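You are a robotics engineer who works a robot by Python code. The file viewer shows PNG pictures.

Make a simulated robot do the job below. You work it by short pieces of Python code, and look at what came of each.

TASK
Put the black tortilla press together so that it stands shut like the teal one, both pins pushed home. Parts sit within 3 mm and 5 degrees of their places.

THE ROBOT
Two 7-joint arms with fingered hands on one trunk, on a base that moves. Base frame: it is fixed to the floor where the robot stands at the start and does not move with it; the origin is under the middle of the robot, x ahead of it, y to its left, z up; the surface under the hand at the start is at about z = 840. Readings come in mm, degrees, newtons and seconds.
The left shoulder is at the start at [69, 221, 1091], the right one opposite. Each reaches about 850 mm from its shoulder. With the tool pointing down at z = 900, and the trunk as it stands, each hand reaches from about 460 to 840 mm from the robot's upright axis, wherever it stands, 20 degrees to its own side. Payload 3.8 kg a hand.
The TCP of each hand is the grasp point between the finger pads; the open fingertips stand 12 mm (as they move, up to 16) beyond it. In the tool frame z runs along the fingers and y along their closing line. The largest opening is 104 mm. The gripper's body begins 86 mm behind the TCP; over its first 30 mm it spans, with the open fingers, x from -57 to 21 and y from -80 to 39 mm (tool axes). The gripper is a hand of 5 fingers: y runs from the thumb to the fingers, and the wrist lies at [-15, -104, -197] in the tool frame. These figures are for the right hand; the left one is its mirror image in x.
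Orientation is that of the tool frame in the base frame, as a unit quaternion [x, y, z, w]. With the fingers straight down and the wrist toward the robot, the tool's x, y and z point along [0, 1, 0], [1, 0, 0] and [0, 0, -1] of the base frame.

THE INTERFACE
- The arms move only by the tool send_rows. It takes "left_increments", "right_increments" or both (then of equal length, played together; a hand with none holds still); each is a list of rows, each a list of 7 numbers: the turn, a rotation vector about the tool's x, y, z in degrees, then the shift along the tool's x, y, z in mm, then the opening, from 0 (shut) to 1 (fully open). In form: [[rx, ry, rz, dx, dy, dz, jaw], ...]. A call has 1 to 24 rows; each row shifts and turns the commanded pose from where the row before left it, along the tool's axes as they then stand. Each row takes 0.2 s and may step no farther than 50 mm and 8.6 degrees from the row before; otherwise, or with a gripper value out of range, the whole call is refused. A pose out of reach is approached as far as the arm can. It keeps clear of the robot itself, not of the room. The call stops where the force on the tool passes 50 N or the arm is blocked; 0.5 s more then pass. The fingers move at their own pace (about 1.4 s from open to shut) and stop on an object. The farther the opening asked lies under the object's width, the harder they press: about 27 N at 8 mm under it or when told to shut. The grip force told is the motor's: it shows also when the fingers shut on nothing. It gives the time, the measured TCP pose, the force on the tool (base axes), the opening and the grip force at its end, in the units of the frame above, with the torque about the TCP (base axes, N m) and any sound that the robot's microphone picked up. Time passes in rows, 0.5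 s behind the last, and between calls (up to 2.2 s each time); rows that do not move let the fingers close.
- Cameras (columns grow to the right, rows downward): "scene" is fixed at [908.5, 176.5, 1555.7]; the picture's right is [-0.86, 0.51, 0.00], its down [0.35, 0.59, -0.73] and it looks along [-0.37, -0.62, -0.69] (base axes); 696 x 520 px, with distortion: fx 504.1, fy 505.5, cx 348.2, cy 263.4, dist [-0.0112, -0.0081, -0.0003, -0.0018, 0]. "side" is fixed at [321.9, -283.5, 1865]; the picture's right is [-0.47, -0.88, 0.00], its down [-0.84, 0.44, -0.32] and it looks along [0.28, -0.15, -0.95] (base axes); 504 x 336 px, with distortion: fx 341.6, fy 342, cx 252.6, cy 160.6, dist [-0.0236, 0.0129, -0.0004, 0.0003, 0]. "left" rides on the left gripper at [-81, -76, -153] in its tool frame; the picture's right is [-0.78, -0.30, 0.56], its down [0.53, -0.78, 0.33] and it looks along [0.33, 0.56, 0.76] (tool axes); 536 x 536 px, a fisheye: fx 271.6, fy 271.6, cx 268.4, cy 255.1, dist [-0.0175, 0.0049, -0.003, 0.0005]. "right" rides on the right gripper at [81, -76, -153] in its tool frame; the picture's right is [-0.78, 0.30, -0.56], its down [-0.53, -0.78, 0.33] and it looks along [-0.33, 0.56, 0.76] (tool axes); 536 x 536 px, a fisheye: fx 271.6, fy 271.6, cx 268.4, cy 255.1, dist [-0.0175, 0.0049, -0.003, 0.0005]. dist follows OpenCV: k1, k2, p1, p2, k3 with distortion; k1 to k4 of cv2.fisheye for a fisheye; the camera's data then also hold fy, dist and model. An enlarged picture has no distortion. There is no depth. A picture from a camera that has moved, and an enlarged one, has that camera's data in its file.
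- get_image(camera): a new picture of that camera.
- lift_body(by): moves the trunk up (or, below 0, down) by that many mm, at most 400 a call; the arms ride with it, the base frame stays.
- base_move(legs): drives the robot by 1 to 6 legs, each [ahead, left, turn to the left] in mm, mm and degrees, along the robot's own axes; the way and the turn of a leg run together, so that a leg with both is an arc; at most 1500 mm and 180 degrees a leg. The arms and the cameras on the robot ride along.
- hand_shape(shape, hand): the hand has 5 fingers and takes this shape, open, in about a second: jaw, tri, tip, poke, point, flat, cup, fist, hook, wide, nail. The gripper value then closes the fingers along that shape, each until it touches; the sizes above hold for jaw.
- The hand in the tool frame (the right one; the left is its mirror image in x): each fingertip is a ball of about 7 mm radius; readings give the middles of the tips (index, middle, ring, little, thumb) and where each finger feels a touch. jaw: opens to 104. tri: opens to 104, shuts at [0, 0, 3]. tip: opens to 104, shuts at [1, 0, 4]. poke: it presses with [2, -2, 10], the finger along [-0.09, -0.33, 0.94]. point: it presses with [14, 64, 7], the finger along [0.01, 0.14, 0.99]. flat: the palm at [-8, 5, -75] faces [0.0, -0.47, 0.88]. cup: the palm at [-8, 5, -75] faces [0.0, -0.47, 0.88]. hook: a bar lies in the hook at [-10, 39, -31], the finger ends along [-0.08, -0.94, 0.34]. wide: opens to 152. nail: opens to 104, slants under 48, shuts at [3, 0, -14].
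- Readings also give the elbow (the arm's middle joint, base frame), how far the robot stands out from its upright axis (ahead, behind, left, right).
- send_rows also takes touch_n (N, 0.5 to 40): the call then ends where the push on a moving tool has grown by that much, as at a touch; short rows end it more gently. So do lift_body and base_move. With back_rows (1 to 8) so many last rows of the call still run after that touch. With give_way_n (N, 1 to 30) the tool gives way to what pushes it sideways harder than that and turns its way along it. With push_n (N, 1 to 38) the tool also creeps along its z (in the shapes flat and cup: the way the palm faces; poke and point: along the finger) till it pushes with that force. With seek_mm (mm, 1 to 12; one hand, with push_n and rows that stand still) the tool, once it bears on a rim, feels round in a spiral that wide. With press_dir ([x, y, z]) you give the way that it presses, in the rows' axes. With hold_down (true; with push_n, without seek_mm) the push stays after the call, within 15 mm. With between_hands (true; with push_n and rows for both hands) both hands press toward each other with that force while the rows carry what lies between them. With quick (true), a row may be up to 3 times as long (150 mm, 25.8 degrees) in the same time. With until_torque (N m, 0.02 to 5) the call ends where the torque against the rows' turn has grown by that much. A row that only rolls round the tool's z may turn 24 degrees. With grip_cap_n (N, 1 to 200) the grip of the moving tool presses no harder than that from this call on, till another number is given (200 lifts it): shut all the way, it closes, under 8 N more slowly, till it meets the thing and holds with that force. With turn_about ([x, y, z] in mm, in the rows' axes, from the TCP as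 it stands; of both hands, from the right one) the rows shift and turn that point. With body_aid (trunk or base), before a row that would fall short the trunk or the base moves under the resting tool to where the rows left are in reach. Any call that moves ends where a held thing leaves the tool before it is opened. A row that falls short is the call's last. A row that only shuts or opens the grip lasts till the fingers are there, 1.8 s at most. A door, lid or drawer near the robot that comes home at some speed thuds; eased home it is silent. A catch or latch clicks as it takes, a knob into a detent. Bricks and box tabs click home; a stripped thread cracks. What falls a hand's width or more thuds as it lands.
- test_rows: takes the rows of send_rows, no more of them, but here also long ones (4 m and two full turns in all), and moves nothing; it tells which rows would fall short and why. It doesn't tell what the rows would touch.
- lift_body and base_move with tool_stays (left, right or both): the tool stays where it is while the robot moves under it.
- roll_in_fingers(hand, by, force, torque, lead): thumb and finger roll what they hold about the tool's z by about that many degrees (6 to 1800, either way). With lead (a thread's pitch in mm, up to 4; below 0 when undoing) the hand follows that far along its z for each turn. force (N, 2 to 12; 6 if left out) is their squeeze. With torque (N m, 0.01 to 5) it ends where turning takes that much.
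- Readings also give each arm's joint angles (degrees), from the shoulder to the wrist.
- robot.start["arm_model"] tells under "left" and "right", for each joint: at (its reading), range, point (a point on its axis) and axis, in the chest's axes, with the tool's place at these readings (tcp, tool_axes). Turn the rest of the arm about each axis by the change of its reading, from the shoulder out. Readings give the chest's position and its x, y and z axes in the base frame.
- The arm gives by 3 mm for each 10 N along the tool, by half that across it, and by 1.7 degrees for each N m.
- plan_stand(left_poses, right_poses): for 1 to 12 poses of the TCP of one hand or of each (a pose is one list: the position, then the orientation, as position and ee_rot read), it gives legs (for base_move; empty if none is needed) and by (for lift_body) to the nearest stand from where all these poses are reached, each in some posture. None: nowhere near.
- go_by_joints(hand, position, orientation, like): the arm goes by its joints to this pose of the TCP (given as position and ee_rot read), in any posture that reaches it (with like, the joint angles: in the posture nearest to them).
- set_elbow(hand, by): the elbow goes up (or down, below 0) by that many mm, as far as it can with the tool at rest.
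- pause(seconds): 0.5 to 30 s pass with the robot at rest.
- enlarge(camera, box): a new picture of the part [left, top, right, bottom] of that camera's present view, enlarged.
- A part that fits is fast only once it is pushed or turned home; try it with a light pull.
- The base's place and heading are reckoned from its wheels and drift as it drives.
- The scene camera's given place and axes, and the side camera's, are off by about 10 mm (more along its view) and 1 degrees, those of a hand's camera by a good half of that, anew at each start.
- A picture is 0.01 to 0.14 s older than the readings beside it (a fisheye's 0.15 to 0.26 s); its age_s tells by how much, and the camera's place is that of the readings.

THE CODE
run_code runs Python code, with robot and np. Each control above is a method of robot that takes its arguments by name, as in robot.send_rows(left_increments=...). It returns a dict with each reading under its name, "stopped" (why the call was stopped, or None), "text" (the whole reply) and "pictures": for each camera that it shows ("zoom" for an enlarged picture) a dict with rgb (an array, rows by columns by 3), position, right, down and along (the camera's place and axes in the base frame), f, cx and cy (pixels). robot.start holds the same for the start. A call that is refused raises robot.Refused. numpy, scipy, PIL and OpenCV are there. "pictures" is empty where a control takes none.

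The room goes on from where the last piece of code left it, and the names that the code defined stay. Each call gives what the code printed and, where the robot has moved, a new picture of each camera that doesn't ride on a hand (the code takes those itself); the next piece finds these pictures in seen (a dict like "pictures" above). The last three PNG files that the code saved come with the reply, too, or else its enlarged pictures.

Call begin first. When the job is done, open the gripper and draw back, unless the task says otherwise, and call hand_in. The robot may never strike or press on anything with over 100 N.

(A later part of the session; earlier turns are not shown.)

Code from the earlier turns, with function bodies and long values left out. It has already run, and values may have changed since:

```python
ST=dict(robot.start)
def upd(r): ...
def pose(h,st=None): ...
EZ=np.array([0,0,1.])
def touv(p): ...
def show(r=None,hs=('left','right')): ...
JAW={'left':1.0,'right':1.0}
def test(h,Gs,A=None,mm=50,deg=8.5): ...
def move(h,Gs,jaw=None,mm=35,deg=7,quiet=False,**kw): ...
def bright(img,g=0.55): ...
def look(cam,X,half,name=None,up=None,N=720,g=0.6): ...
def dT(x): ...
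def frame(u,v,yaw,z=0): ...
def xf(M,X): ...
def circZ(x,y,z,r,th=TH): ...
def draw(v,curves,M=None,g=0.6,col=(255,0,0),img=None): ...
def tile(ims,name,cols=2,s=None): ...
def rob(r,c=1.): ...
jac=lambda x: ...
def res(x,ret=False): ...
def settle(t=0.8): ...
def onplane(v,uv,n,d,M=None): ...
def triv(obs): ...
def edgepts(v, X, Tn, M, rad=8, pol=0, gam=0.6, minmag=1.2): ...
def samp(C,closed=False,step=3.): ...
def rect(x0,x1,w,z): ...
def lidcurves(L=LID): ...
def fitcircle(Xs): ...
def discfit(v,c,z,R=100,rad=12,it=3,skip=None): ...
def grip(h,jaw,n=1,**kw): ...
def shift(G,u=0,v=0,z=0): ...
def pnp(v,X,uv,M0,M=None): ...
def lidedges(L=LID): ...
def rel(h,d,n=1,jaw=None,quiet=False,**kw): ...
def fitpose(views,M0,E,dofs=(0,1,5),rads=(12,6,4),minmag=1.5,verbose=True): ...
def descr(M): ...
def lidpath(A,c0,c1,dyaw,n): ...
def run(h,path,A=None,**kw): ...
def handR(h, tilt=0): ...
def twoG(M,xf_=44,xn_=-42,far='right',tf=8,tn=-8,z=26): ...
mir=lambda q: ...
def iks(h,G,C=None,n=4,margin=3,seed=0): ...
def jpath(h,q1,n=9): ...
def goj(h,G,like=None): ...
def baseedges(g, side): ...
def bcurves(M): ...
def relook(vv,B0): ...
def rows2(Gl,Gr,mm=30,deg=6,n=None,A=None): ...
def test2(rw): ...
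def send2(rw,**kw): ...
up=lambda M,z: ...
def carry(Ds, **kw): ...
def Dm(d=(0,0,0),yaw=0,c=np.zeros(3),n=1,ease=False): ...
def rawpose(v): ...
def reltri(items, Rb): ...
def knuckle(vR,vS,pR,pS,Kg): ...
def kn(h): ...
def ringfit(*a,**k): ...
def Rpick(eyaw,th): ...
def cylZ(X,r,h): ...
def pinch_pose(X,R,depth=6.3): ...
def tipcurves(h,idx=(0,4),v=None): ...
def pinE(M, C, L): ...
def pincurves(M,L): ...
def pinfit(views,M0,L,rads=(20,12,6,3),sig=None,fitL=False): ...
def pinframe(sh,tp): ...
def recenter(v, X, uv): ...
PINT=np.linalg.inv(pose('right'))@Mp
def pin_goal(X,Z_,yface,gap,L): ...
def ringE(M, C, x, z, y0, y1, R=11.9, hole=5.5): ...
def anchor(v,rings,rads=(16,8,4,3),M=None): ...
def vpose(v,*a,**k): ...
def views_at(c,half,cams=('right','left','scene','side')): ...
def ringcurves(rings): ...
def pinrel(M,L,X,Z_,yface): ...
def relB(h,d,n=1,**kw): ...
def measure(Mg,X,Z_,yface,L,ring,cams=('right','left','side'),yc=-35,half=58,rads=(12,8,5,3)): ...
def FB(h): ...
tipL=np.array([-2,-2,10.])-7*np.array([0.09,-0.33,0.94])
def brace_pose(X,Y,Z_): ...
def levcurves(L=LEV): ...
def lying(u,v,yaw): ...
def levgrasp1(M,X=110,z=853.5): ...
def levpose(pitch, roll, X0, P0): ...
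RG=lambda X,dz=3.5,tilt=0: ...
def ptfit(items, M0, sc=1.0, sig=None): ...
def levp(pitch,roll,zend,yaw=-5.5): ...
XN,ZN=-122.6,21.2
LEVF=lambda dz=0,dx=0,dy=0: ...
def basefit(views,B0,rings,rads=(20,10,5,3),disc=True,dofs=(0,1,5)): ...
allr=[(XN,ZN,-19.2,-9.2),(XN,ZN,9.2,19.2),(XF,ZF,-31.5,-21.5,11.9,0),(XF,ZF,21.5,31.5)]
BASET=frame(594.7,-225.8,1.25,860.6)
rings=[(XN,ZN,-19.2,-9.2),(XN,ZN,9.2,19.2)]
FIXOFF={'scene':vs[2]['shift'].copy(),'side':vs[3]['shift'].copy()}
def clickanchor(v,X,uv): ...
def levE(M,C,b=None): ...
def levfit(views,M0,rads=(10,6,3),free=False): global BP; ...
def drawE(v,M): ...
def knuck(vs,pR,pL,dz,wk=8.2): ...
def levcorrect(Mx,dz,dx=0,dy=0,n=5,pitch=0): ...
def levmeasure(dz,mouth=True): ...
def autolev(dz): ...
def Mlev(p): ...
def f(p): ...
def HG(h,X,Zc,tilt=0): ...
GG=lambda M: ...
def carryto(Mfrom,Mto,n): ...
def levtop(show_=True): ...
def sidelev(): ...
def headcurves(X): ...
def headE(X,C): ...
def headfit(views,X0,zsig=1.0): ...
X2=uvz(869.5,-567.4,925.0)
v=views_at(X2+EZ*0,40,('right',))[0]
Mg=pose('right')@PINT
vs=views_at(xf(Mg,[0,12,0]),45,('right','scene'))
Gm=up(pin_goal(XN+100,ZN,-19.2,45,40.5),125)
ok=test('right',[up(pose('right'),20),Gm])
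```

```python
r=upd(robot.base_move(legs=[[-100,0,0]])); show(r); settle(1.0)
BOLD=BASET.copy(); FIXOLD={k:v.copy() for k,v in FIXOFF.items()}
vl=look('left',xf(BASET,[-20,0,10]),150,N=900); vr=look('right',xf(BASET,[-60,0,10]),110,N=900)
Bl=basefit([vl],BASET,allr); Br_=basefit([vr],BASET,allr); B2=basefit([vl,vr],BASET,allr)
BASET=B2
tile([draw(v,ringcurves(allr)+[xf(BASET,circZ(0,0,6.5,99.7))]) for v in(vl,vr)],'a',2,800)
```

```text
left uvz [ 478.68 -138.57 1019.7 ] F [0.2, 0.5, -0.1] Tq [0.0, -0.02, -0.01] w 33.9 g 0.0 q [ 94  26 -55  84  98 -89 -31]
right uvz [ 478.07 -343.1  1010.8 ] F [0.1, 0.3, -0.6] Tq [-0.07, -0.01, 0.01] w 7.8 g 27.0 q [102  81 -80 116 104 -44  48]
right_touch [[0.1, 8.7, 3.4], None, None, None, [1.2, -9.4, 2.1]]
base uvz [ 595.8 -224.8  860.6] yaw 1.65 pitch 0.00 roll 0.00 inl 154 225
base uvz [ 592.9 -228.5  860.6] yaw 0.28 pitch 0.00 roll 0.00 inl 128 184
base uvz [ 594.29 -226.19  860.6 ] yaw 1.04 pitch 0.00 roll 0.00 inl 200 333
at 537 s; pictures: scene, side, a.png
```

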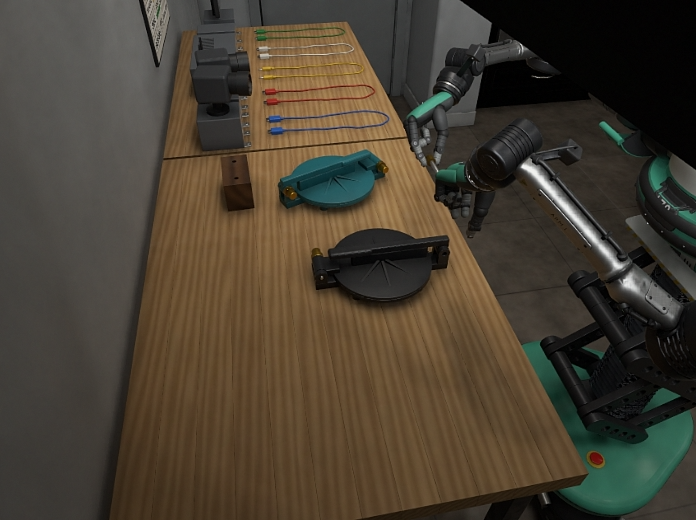

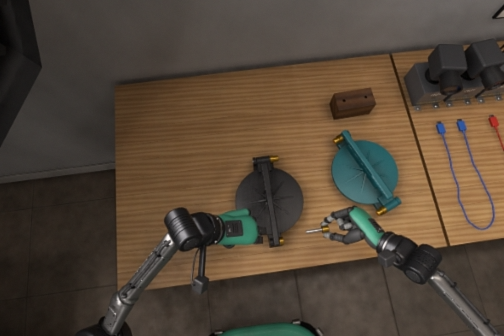

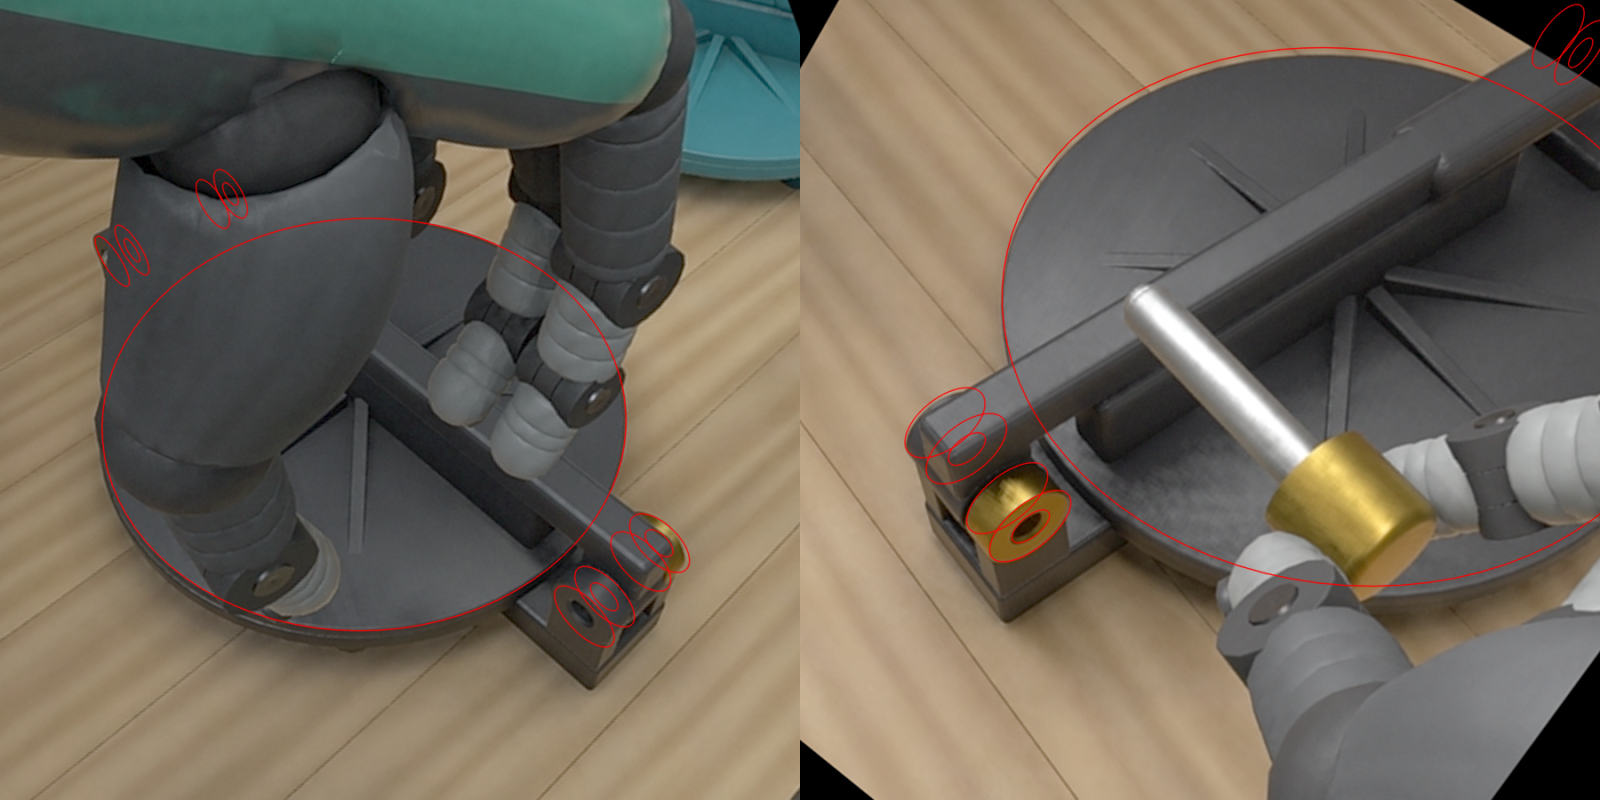

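```python
BASET=frame(594.4,-226.2,1.1,860.6)
rel('left',(0,40,0),2,quiet=True)
r=upd(robot.hand_shape(shape='poke',hand='left')); print(r['left_fingertips'],JAW, r['left_width'])
JAW['left']=1.0
Gb=brace_pose(XN,60,ZN-12)
if test('left',[up(Gb,70),Gb]):
    move('left',[up(Gb,70)]); print(touv(ST['left_elbow']), ST['left_fingertips'])
Gi=pin_goal(XN,ZN,-19.2,25,40.5)
if test('right',[up(Gi,40),Gi]):
    move('right',[up(Gi,40)],mm=25); print(touv(ST['right_elbow']))
```

```text
[[-1.9, 1.2, 2.7], [9.0, -3.3, -45.0], [25.5, -7.3, -51.6], [37.9, -8.0, -56.8], [-14.3, 0.8, -35.9]] {'left': 0.34, 'right': 0.0} 0.0
left 16 rows: every row is in reach
left uvz [ 468.84 -165.3   942.5 ] F [-0.2, 0.2, -0.3] Tq [0.02, 0.0, 0.0] w 0.0 g 0.2 q [ 68  36 -58 126  31 -81 106]
right_touch [[1.7, 7.1, 3.0], None, None, None, [1.6, -9.3, 1.5]]
   err [ 0.19  0.63 -1.77] 0.36
[234.43 226.91 959.2 ] [[-3.2, 0.7, 2.8], [8.6, -2.6, -46.6], [24.8, -6.8, -55.3], [36.6, -8.9, -60.6], [-6.1, -2.9, -41.0]]
right 3 rows: every row is in reach
right uvz [ 472.84 -324.    925.7 ] F [0.0, 0.5, -0.9] Tq [0.05, -0.01, 0.01] w 8.2 g 26.8 q [ 92  81 -85 119  94 -31  50]
right_touch [[1.9, 7.2, 3.4], None, None, None, [2.4, -9.0, 1.8]]
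   err [ 0.35 -1.26 -1.69] 0.28
[  92.22 -653.73 1076.  ]
at 545 s; pictures: scene, side
```

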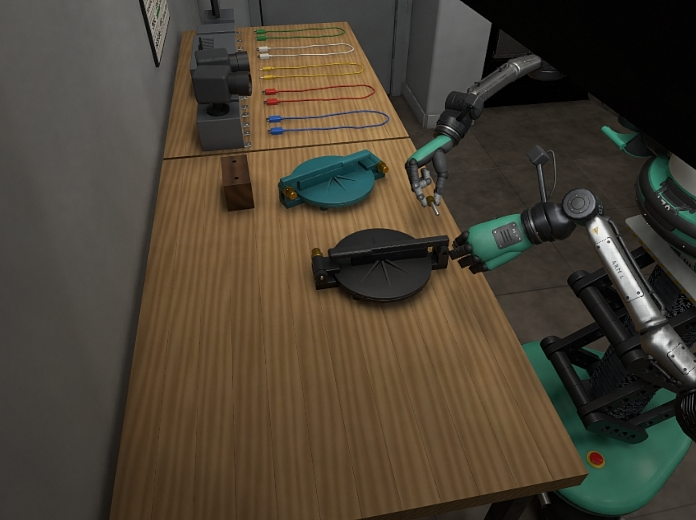

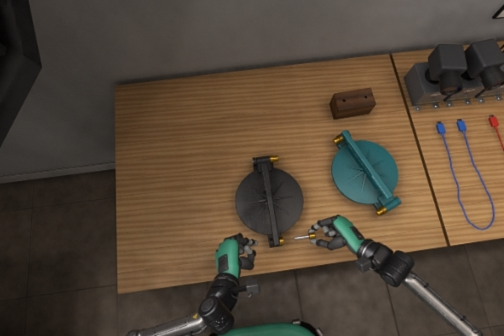

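```python
move('left',[up(Gb,25)],mm=15,touch_n=4)
move('right',[Gi],mm=10,touch_n=4); settle(0.8)
vs=views_at(xf(BASET,[XN,-19.2-30,ZN]),62,('right','left','side','scene'))
Mg=pose('right')@PINT
tile([draw(v,pincurves(Mg,40.5)+ringcurves(rings)) for v in vs],'a',2,720)
```

```text
left uvz [ 468.73 -164.17  893.1 ] F [-0.6, -0.6, -0.7] Tq [-0.02, -0.02, -0.02] w 0.0 g 0.0 q [ 64  38 -61 125  25 -75 107]
right_touch [[1.7, 6.5, 3.1], None, None, None, [1.3, -9.5, 1.5]]
   err [ 0.31 -0.5   2.63] 0.23
right uvz [ 473.72 -325.16  881.8 ] F [-1.0, -0.5, -1.8] Tq [-0.02, -0.03, -0.03] w 8.2 g 27.0 q [ 88  80 -87 117  92 -26  48]
right_touch [[1.8, 6.9, 2.8], None, None, None, [2.0, -9.3, 2.0]]
   err [-0.53 -0.09  2.21] 0.15
at 550 s; pictures: scene, side, a.png
```

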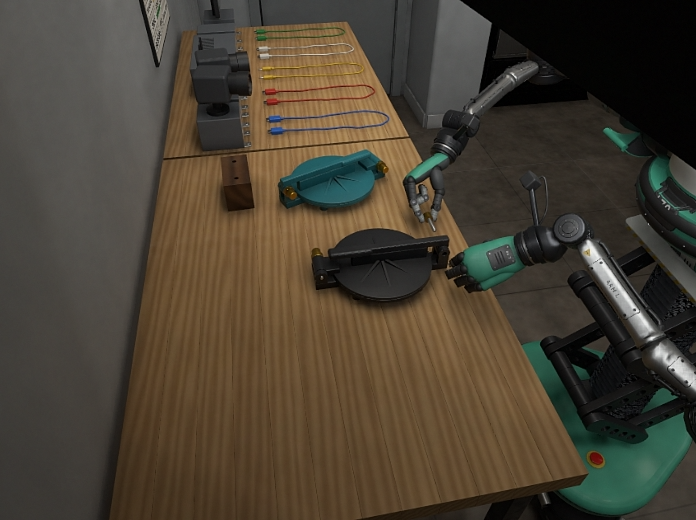

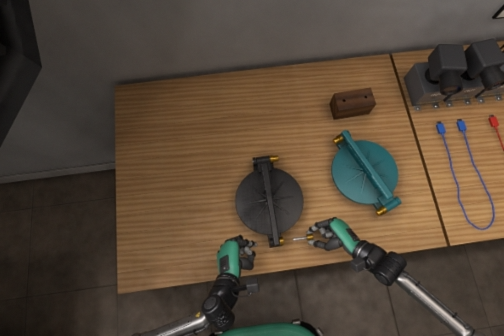

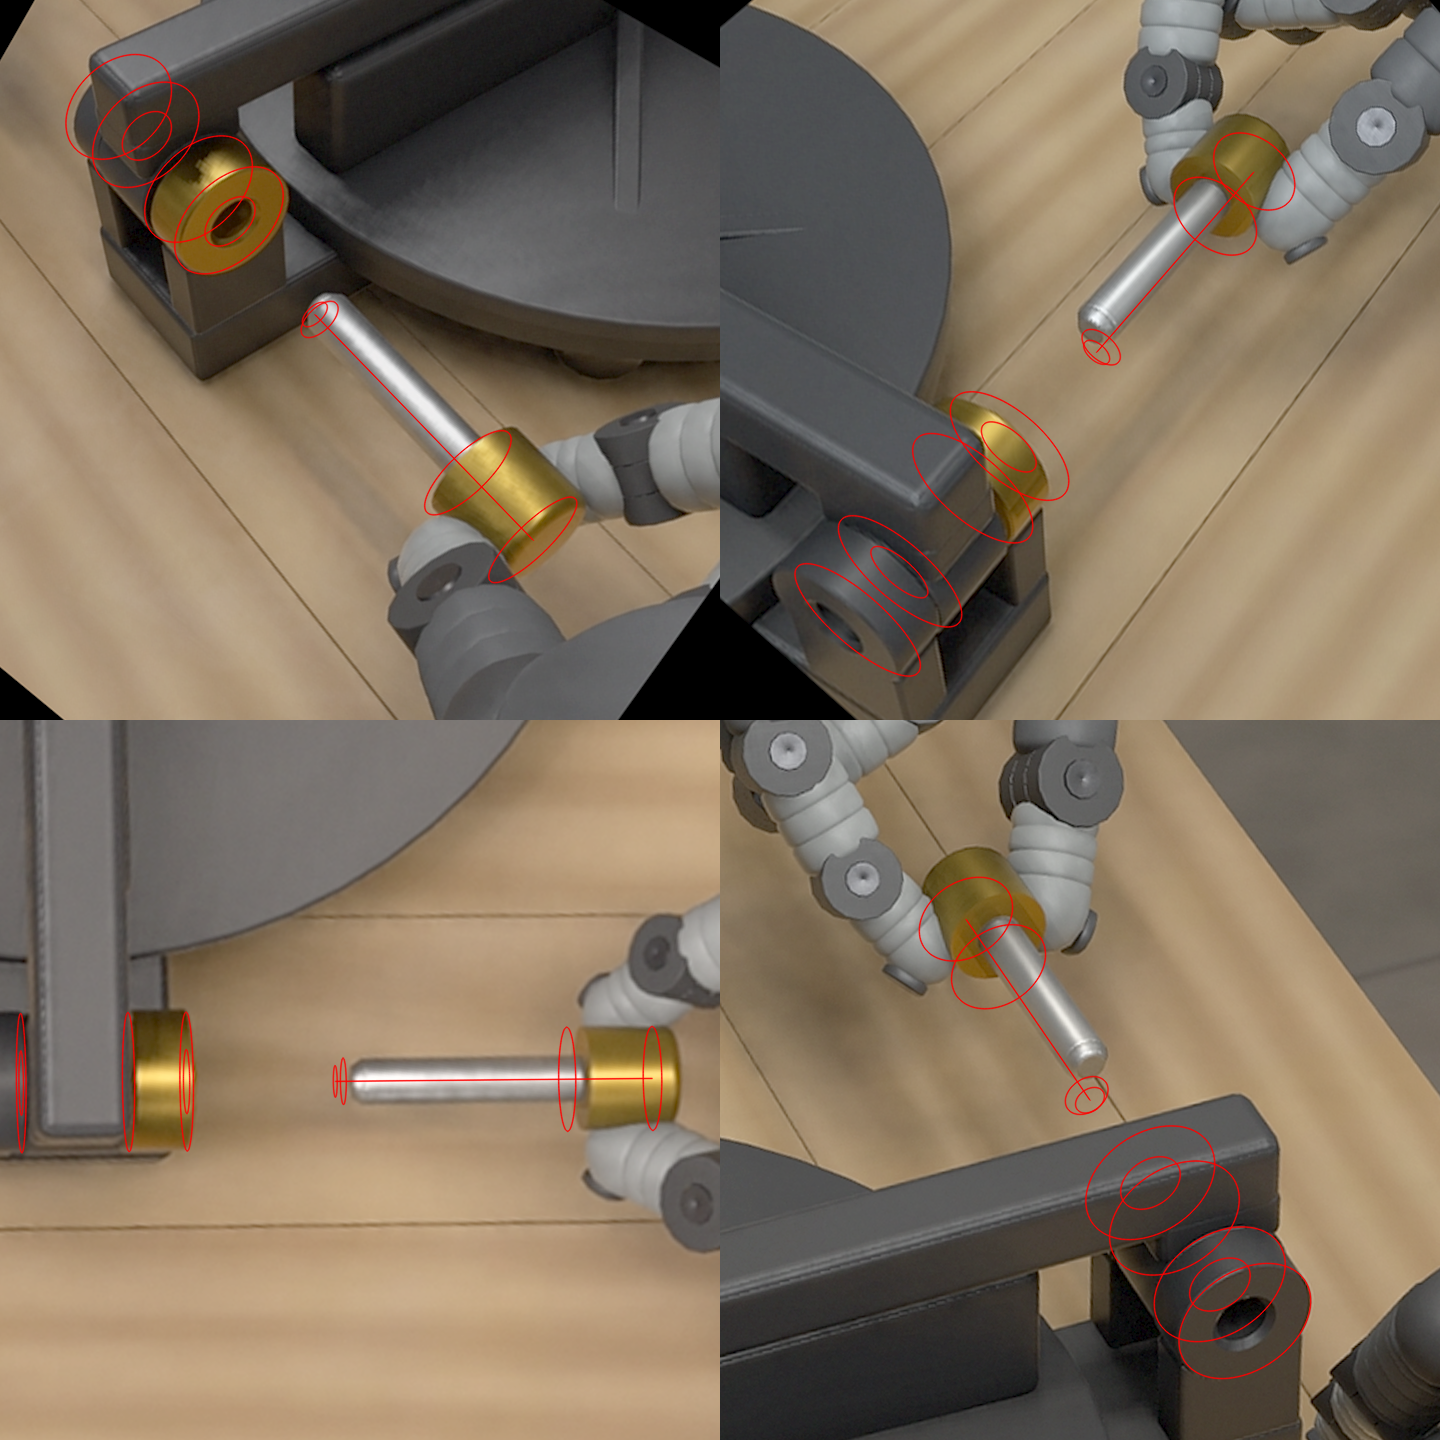

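```python
for v in vs: print(v['cam'],anchor(v,rings,rads=(24,16,8,4,3)))
M0_=Mg@dT([0,0,0,0,0,0]); M0_[:3,3]+=BASET[:3,:3]@np.array([0,-2.5,2.5])
Mp,Lp,Cs=pinfit(vs,M0_,40.5,rads=(20,12,6,3),sig=[.1,.2,.2,.2],fitL=True); pinrel(Mp,Lp,XN,ZN,-19.2)
tile([draw(v,pincurves(Mp,Lp)+ringcurves(rings),C) for v,C in zip(vs,Cs)],'a',2,720)
```

```text
right [-0.67  0.84  0.18]
left [-2.04 -2.52  0.72]
side [-0.39 -0.1  -0.02]
scene [-0.09  0.21 -0.2 ]
pin shoulder [ 472.25 -316.3   885.65] tip [ 471.42 -275.61  886.02] L 40.7 yaw 0.06 up 0.52 offs [ 0.17 -0.02 -0.02  0.26 -0.32  0.33  0.09 -0.25]
tip rel [ -1.31 -27.84   4.22] shoulder rel [ -1.26 -68.54   3.85]
at 550 s; pictures: a.png
```

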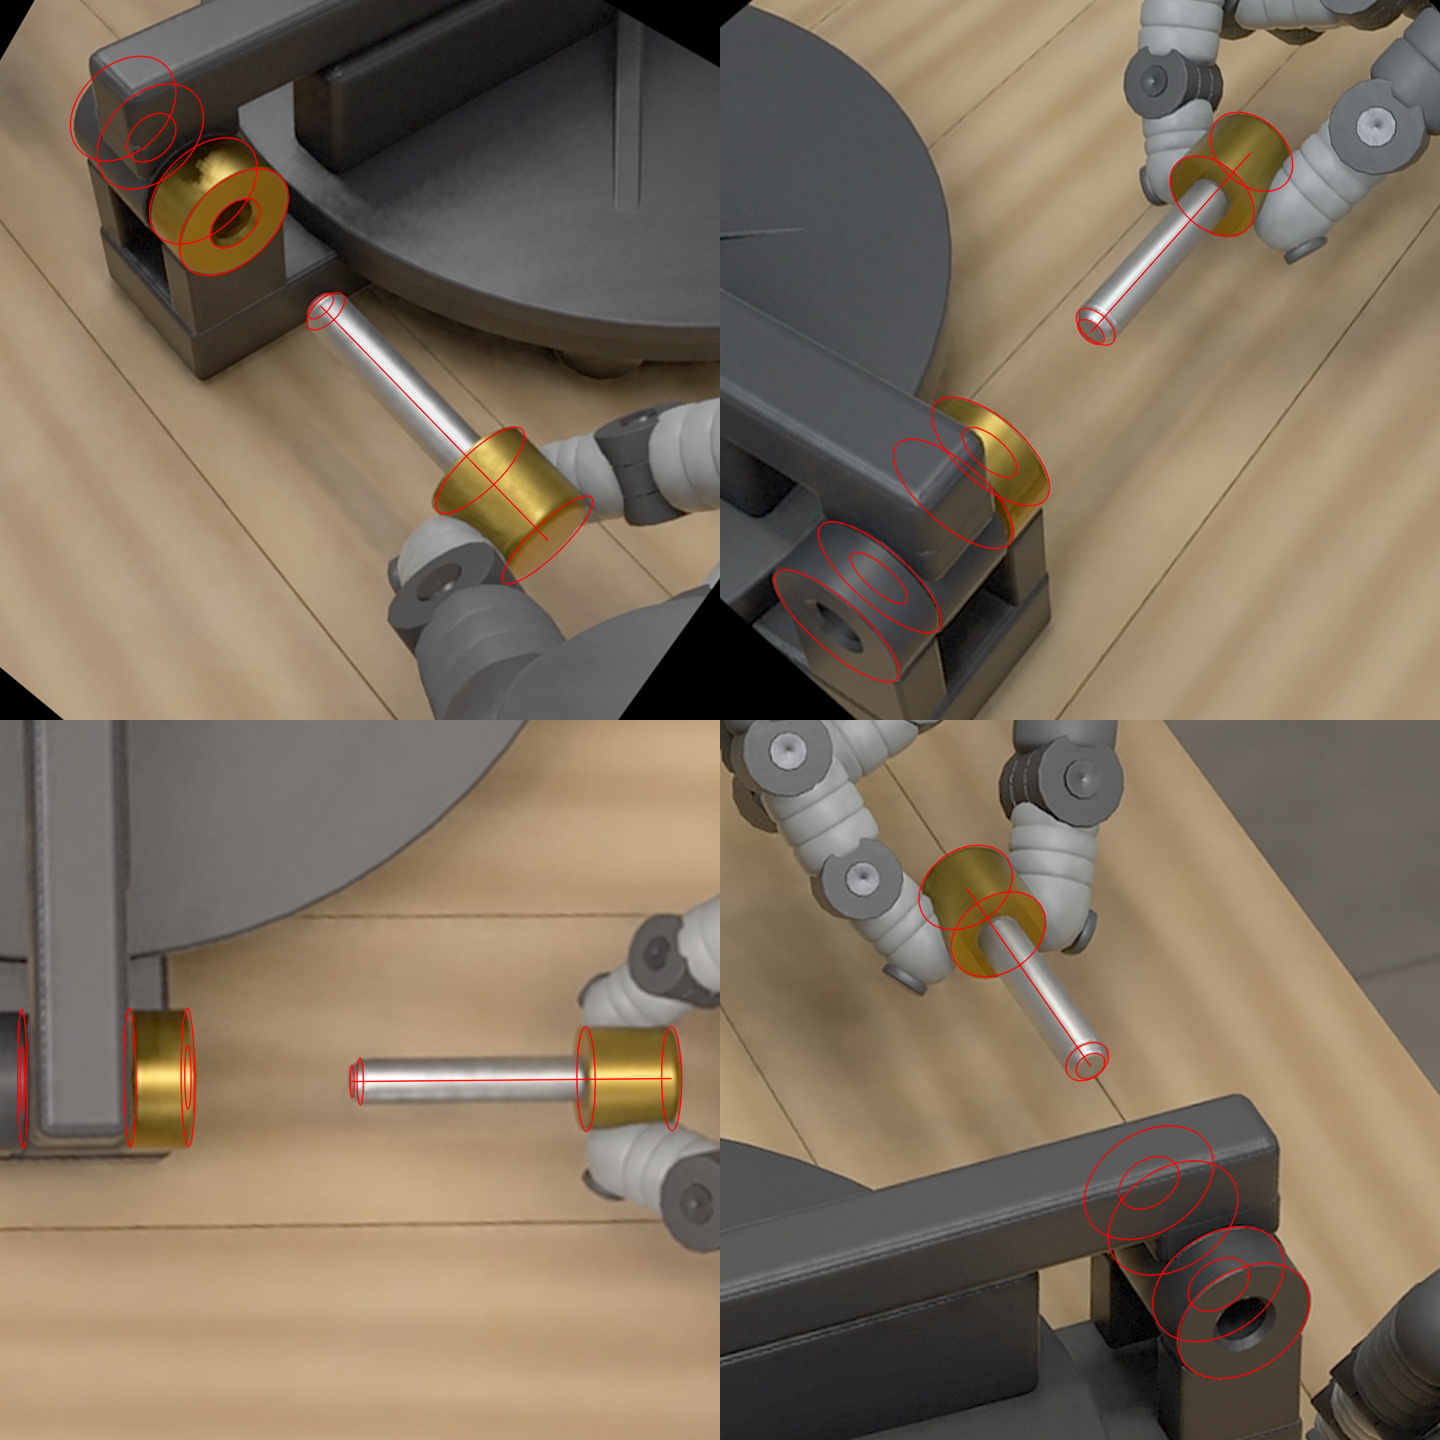

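```python
move('left',[brace_pose(XN,40,ZN-12.5)],mm=8,touch_n=3)
p0=pose('right')
relB('right',(1.3,21,-4.1),7,touch_n=3); settle(0.8)
Mg=Mp.copy(); Mg[:3,3]+=BASET[:3,:3]@np.array([1.3,21,-4.1])
def meas2(Mg,L=40.7,yc=-15,half=50,cams=('right','left','side','scene'),rads=(12,8,5,3)):
    vs=views_at(xf(BASET,[XN,-19.2+yc,ZN]),half,cams)
    for v in vs: anchor(v,rings,rads=(24,16,8,4,3))
    Mp,_,Cs=pinfit(vs,Mg,L,rads=rads,sig=[.15]*len(cams));t,s=pinrel(Mp,L,XN,ZN,-19.2)
    tile([draw(v,pincurves(Mp,L)+ringcurves(rings),C) for v,C in zip(vs,Cs)],'a',2,720);return Mp,t,s,vs
Mp,t,s,vs=meas2(Mg)
```

```text
left uvz [ 469.46 -184.68  869.6 ] F [-0.6, 0.0, 0.0] Tq [0.03, -0.03, 0.01] w 0.0 g 0.2 q [ 63  35 -65 122  21 -74 108]
right_touch [[2.2, 6.6, 3.0], None, None, None, [1.6, -8.4, 2.0]]
   err [-0.04  0.01  0.63] 0.31
right uvz [ 473.72 -304.05  877.8 ] F [0.1, 1.1, 0.3] Tq [-0.03, 0.03, 0.03] w 8.2 g 26.8 q [ 87  77 -88 118  84 -25  56]
right_touch [[1.9, 7.4, 2.9], None, None, None, [1.6, -9.0, 1.5]]
pin shoulder [ 473.46 -294.8   881.73] tip [ 472.85 -254.12  881.45] L 40.7 yaw -0.24 up -0.39 offs [ 0.14  0.06  0.09  0.1  -0.27  0.05 -0.15 -0.14]
tip rel [ 0.53 -6.37 -0.35] shoulder rel [  0.37 -47.07  -0.07]
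at 555 s; pictures: scene, side, a.png
```

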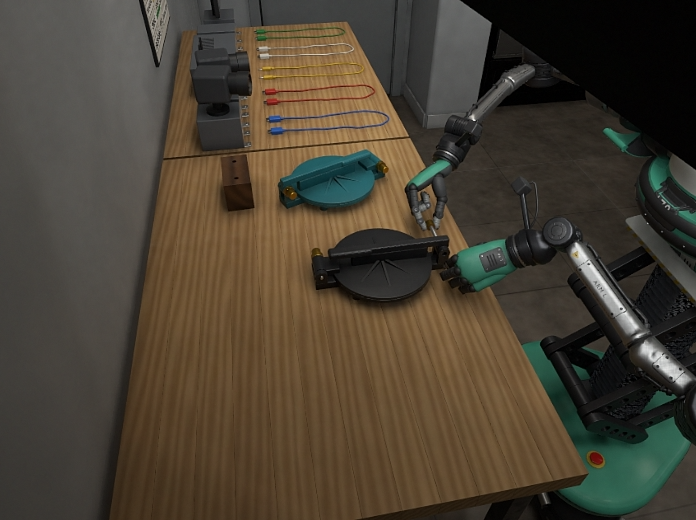

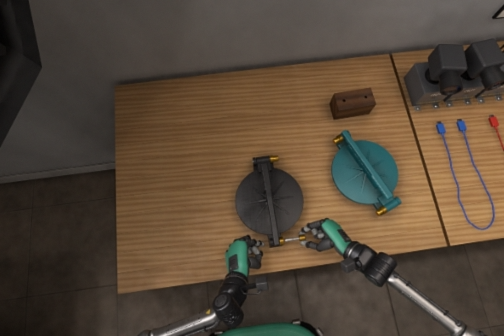

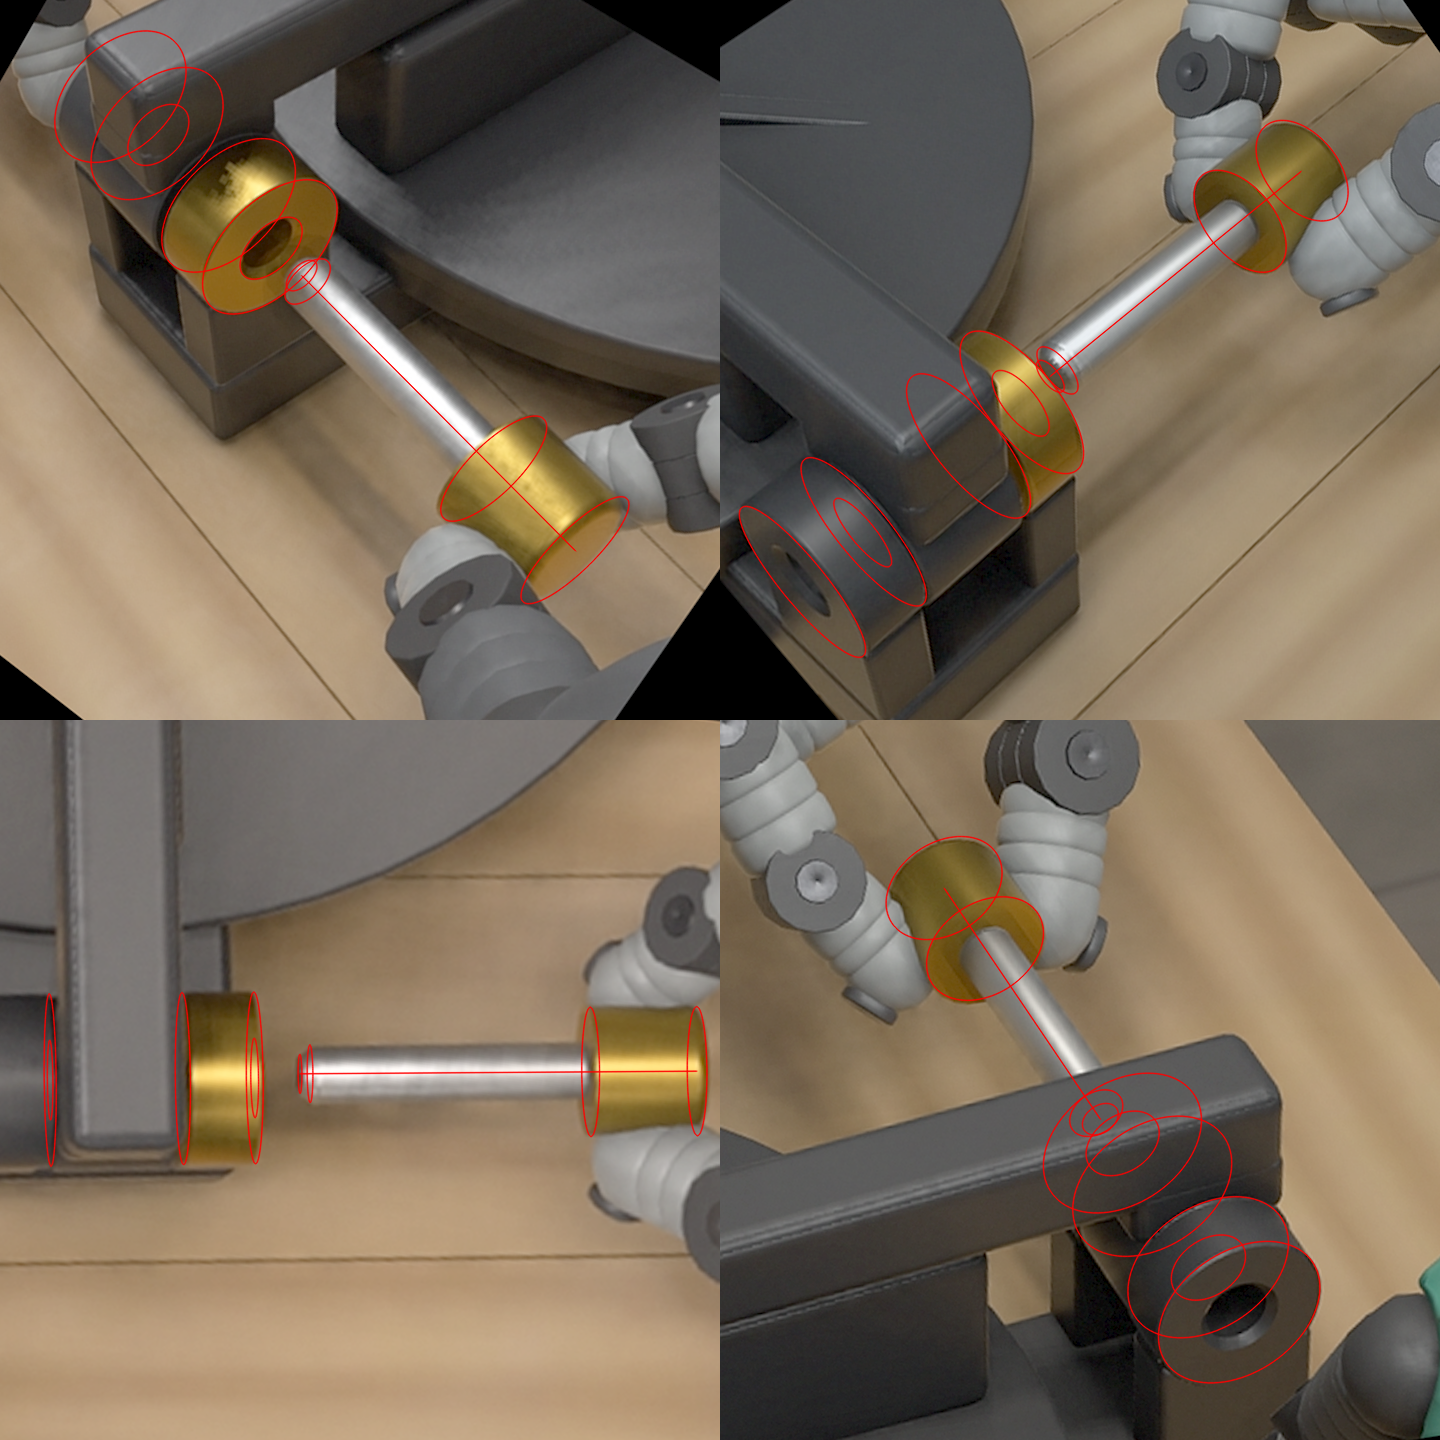

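```python
relB('left',(0,-9,0),4,touch_n=2.0); 
r=relB('left',(0,-8,0),10,touch_n=2.0); settle(0.8); show(); print(FB('left'), r.get('left_touch'))
print('tip in base',xf(np.linalg.inv(BASET),xf(pose('left'),tipL))-[XN,0,ZN])
v4=views_at(xf(BASET,[XN,15,ZN-5]),45,('left','side','scene'))
tile([bright(v['rgb'],.5) for v in v4],'a',3,640)
```

```text
left uvz [ 469.71 -196.16  869.7 ] F [-0.2, -0.2, 0.9] Tq [0.0, 0.02, -0.04] w 0.0 g 0.1 q [ 63  33 -65 121  20 -75 109]
right_touch [[2.3, 7.0, 2.8], None, None, None, [1.5, -8.8, 1.5]]
STOPPED: stopped in row 10 (left hand): the force on the tool changed by as much as was asked; the commanded pose now lies on the row's line, as far along as the tool got
left uvz [ 469.05 -199.73  869.6 ] F [-0.3, 0.1, 0.0] Tq [-0.02, -0.05, -0.02] w 0.0 g 0.0 q [ 63  32 -65 120  20 -75 109]
left_touch [[-8.0, -1.4, 6.0], None, None, None, None]
right_touch [[2.2, 7.2, 3.6], None, None, None, [2.7, -8.4, 2.5]]
left uvz [ 469.24 -199.66  869.5 ] F [0.0, 0.7, -0.3] Tq [0.0, -0.02, 0.0] w 0.0 g 0.0 q [ 63  32 -65 120  20 -75 109]
right uvz [ 475.39 -305.33  879.7 ] F [-0.5, 0.4, -0.2] Tq [-0.01, -0.02, 0.01] w 8.2 g 26.4 q [ 87  77 -87 118  84 -25  56]
[-0.24  0.66 -0.3 ] [[-8.0, -1.4, 6.0], None, None, None, None]
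tip in base [ -0.48  25.01 -13.24]
at 559 s; pictures: scene, side, a.png
```

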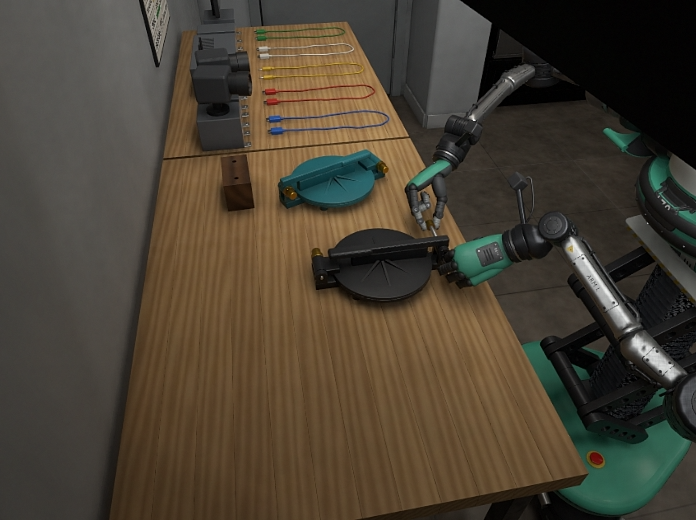

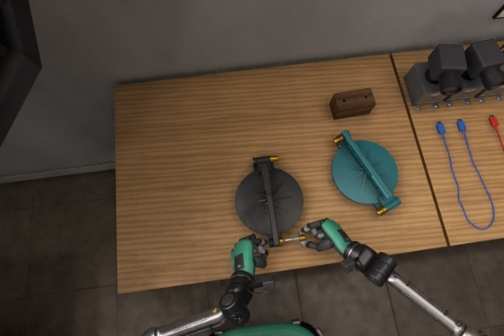

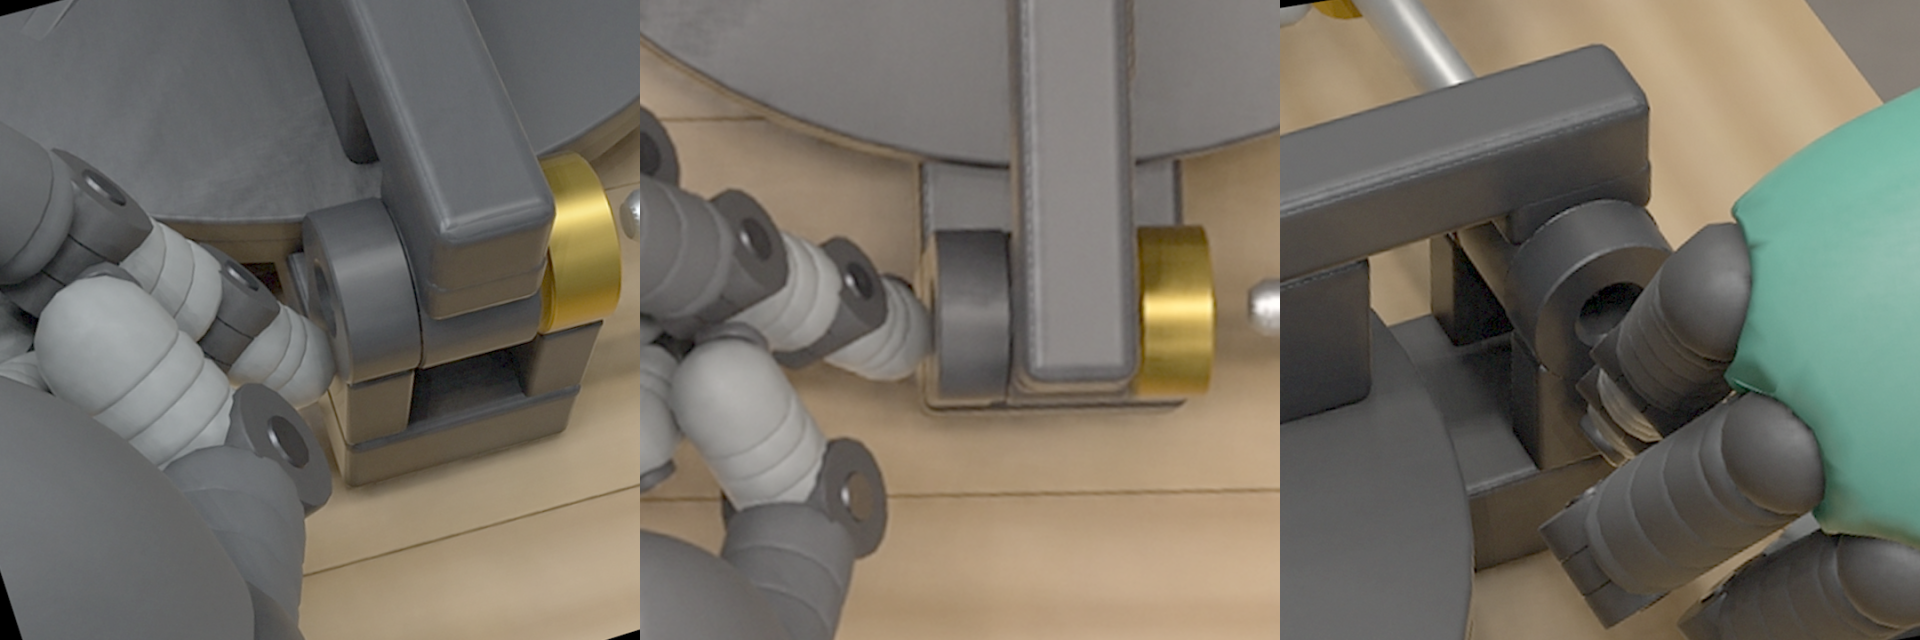

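```python
Mp,t,s,vs=meas2(Mp,cams=('right','left','side','scene'))
d=np.array([-t[0],4,-t[2]+0.1]); relB('right',d,3,touch_n=3); settle(0.8)
Mg=Mp.copy(); Mg[:3,3]+=BASET[:3,:3]@d
Mp,t,s,vs=meas2(Mg)
```

```text
pin shoulder [ 473.23 -294.9   882.24] tip [ 473.   -254.21  881.44] L 40.7 yaw -0.78 up -1.13 offs [ 0.2   0.01  0.16  0.02 -0.31  0.16 -0.16 -0.02]
tip rel [ 0.69 -6.48 -0.36] shoulder rel [  0.14 -47.17   0.44]
right uvz [ 474.22 -300.64  878.2 ] F [0.8, 0.5, -0.1] Tq [-0.04, -0.01, 0.02] w 8.2 g 26.6 q [ 87  77 -87 119  82 -26  58]
left_touch [[-7.6, -0.7, 6.0], None, None, None, None]
right_touch [[2.2, 6.7, 3.2], None, None, None, [1.5, -9.5, 2.3]]
pin shoulder [ 472.68 -290.28  882.74] tip [ 472.14 -249.59  882.57] L 40.7 yaw -0.35 up -0.24 offs [-0.01 -0.16  0.08  0.08  0.04  0.15 -0.17  0.02]
tip rel [-0.09 -1.84  0.77] shoulder rel [ -0.33 -42.54   0.94]
at 561 s; pictures: scene, side, a.png
```

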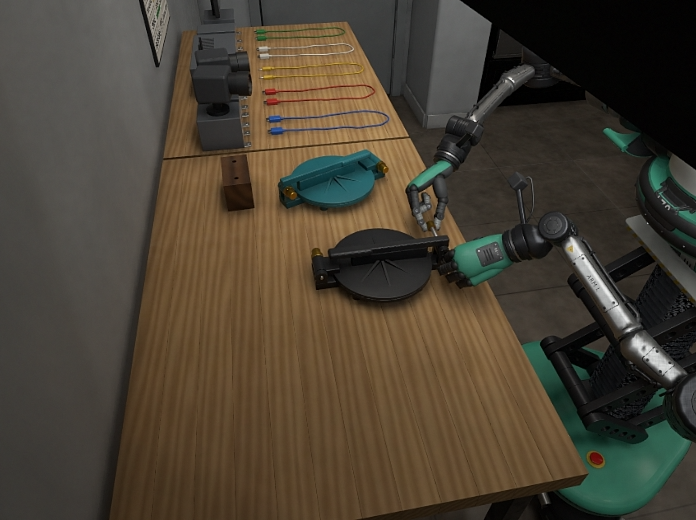

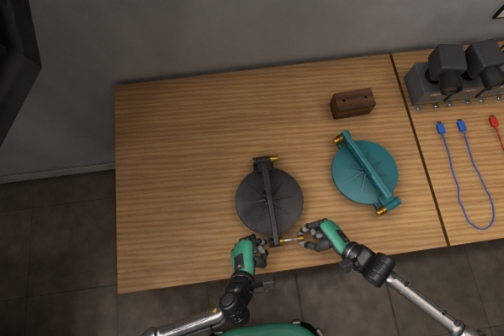

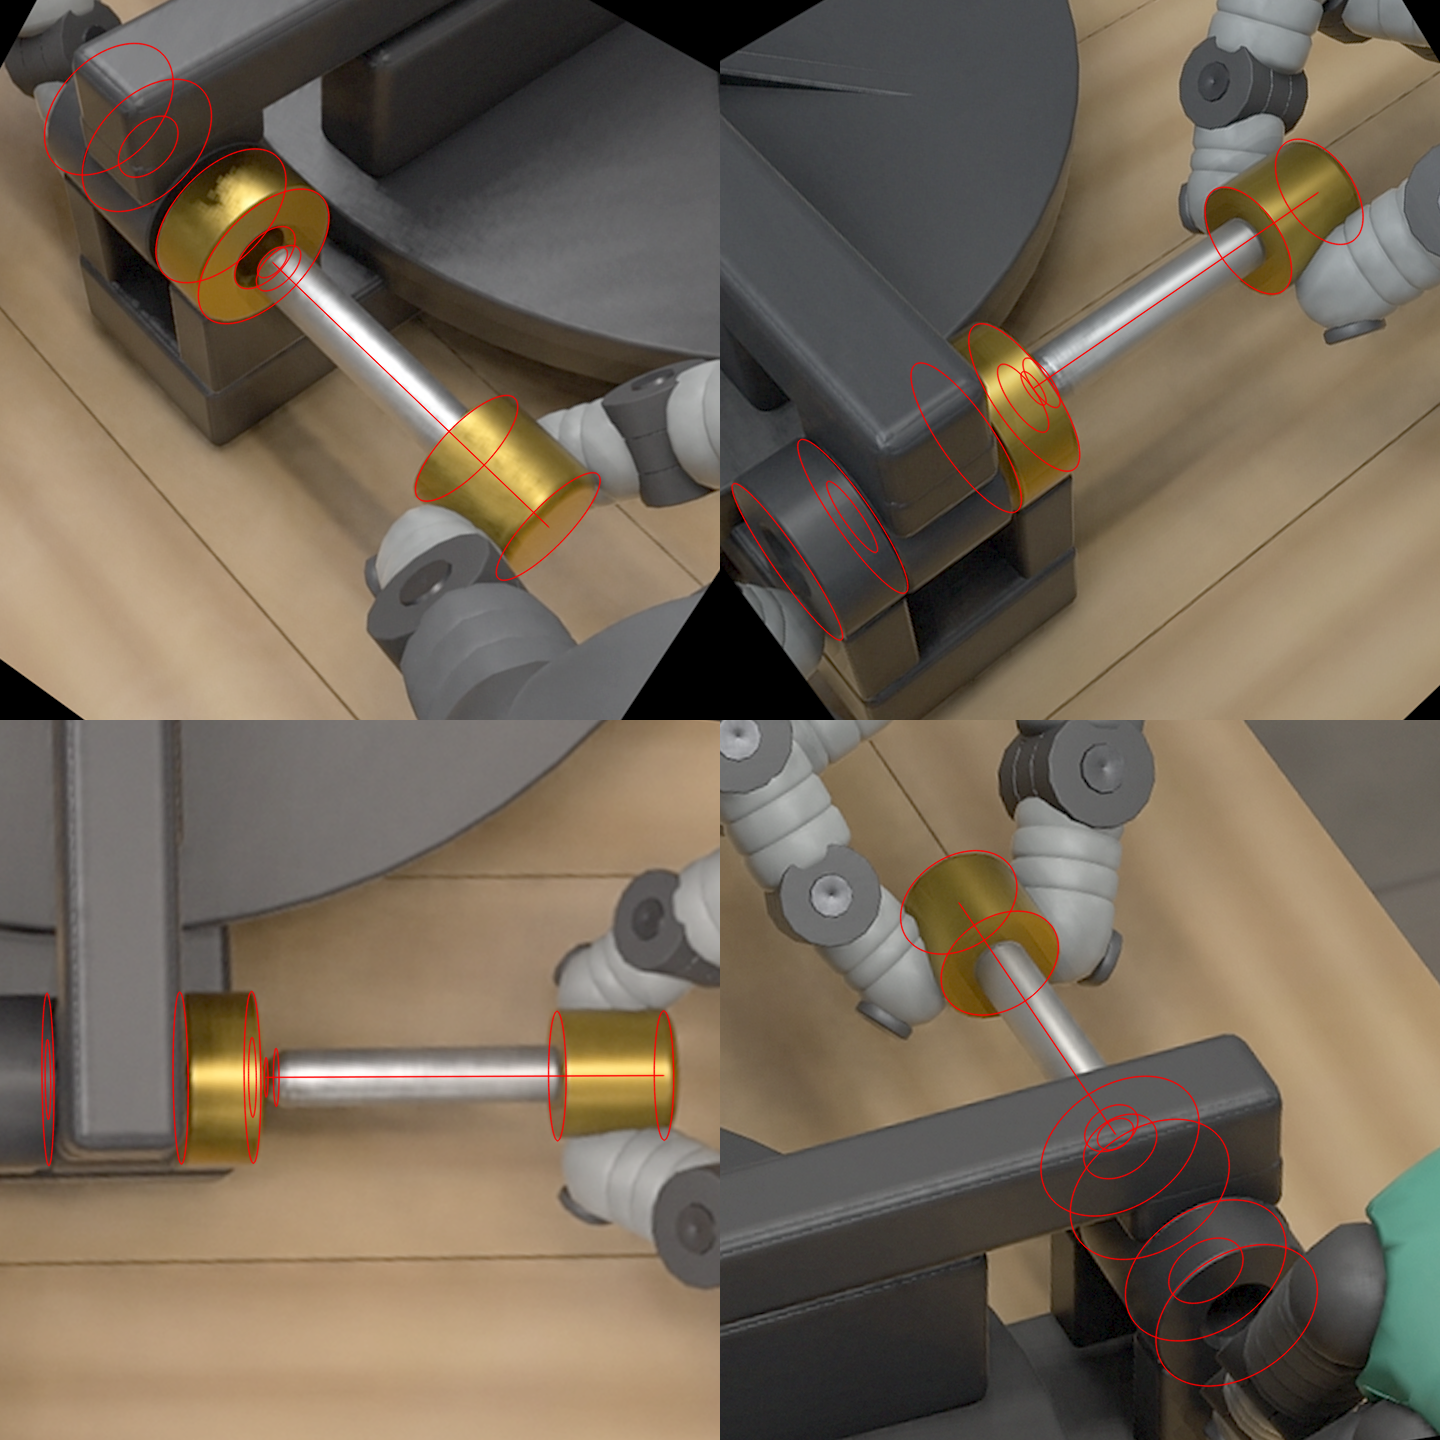

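```python
pS=pose('right')[:3,3].copy()
def prog(): 
    d=BASET[:3,:3].T@(pose('right')[:3,3]-pS); print('moved',d,'FR',FB('right'),'FL',FB('left'))
r=relB('right',(0,6,-0.6),5,touch_n=4); settle(0.5); prog()
if not r['stopped']:
    r=relB('right',(0,16,0),12,touch_n=5); settle(0.6); prog()
def pics(half=45,yc=-5):
    vs=views_at(xf(BASET,[XN,-19.2+yc,ZN]),half,('right','left','side','scene'))
    tile([bright(v['rgb'],.5) for v in vs],'a',2,640); return vs
vs=pics()
```

```text
right uvz [ 474.04 -293.21  879.4 ] F [0.1, 0.5, -1.0] Tq [0.0, 0.0, -0.04] w 8.2 g 27.2 q [ 87  76 -87 119  80 -26  60]
left_touch [[-5.8, 1.0, 9.6], None, None, None, None]
right_touch [[2.1, 7.0, 2.8], None, None, None, [1.8, -9.4, 2.1]]
moved [-0.3   7.55  0.7 ] FR [-1.26 -0.35 -0.8 ] FL [1.26 1.21 0.2 ]
right uvz [ 474.53 -281.44  878.3 ] F [-0.8, -4.9, -1.9] Tq [-0.02, -0.02, 0.03] w 8.2 g 27.7 q [ 87  74 -87 120  75 -26  66]
left_touch [[-5.9, -3.0, 9.3], None, None, None, None]
right_touch [[2.0, 7.2, 3.1], None, None, None, [1.4, -9.3, 2.3]]
moved [-0.64 19.88  1.4 ] FR [ 0.6 -3.4 -0.5] FL [0.66 2.58 0.4 ]
at 566 s; pictures: scene, side, a.png
```

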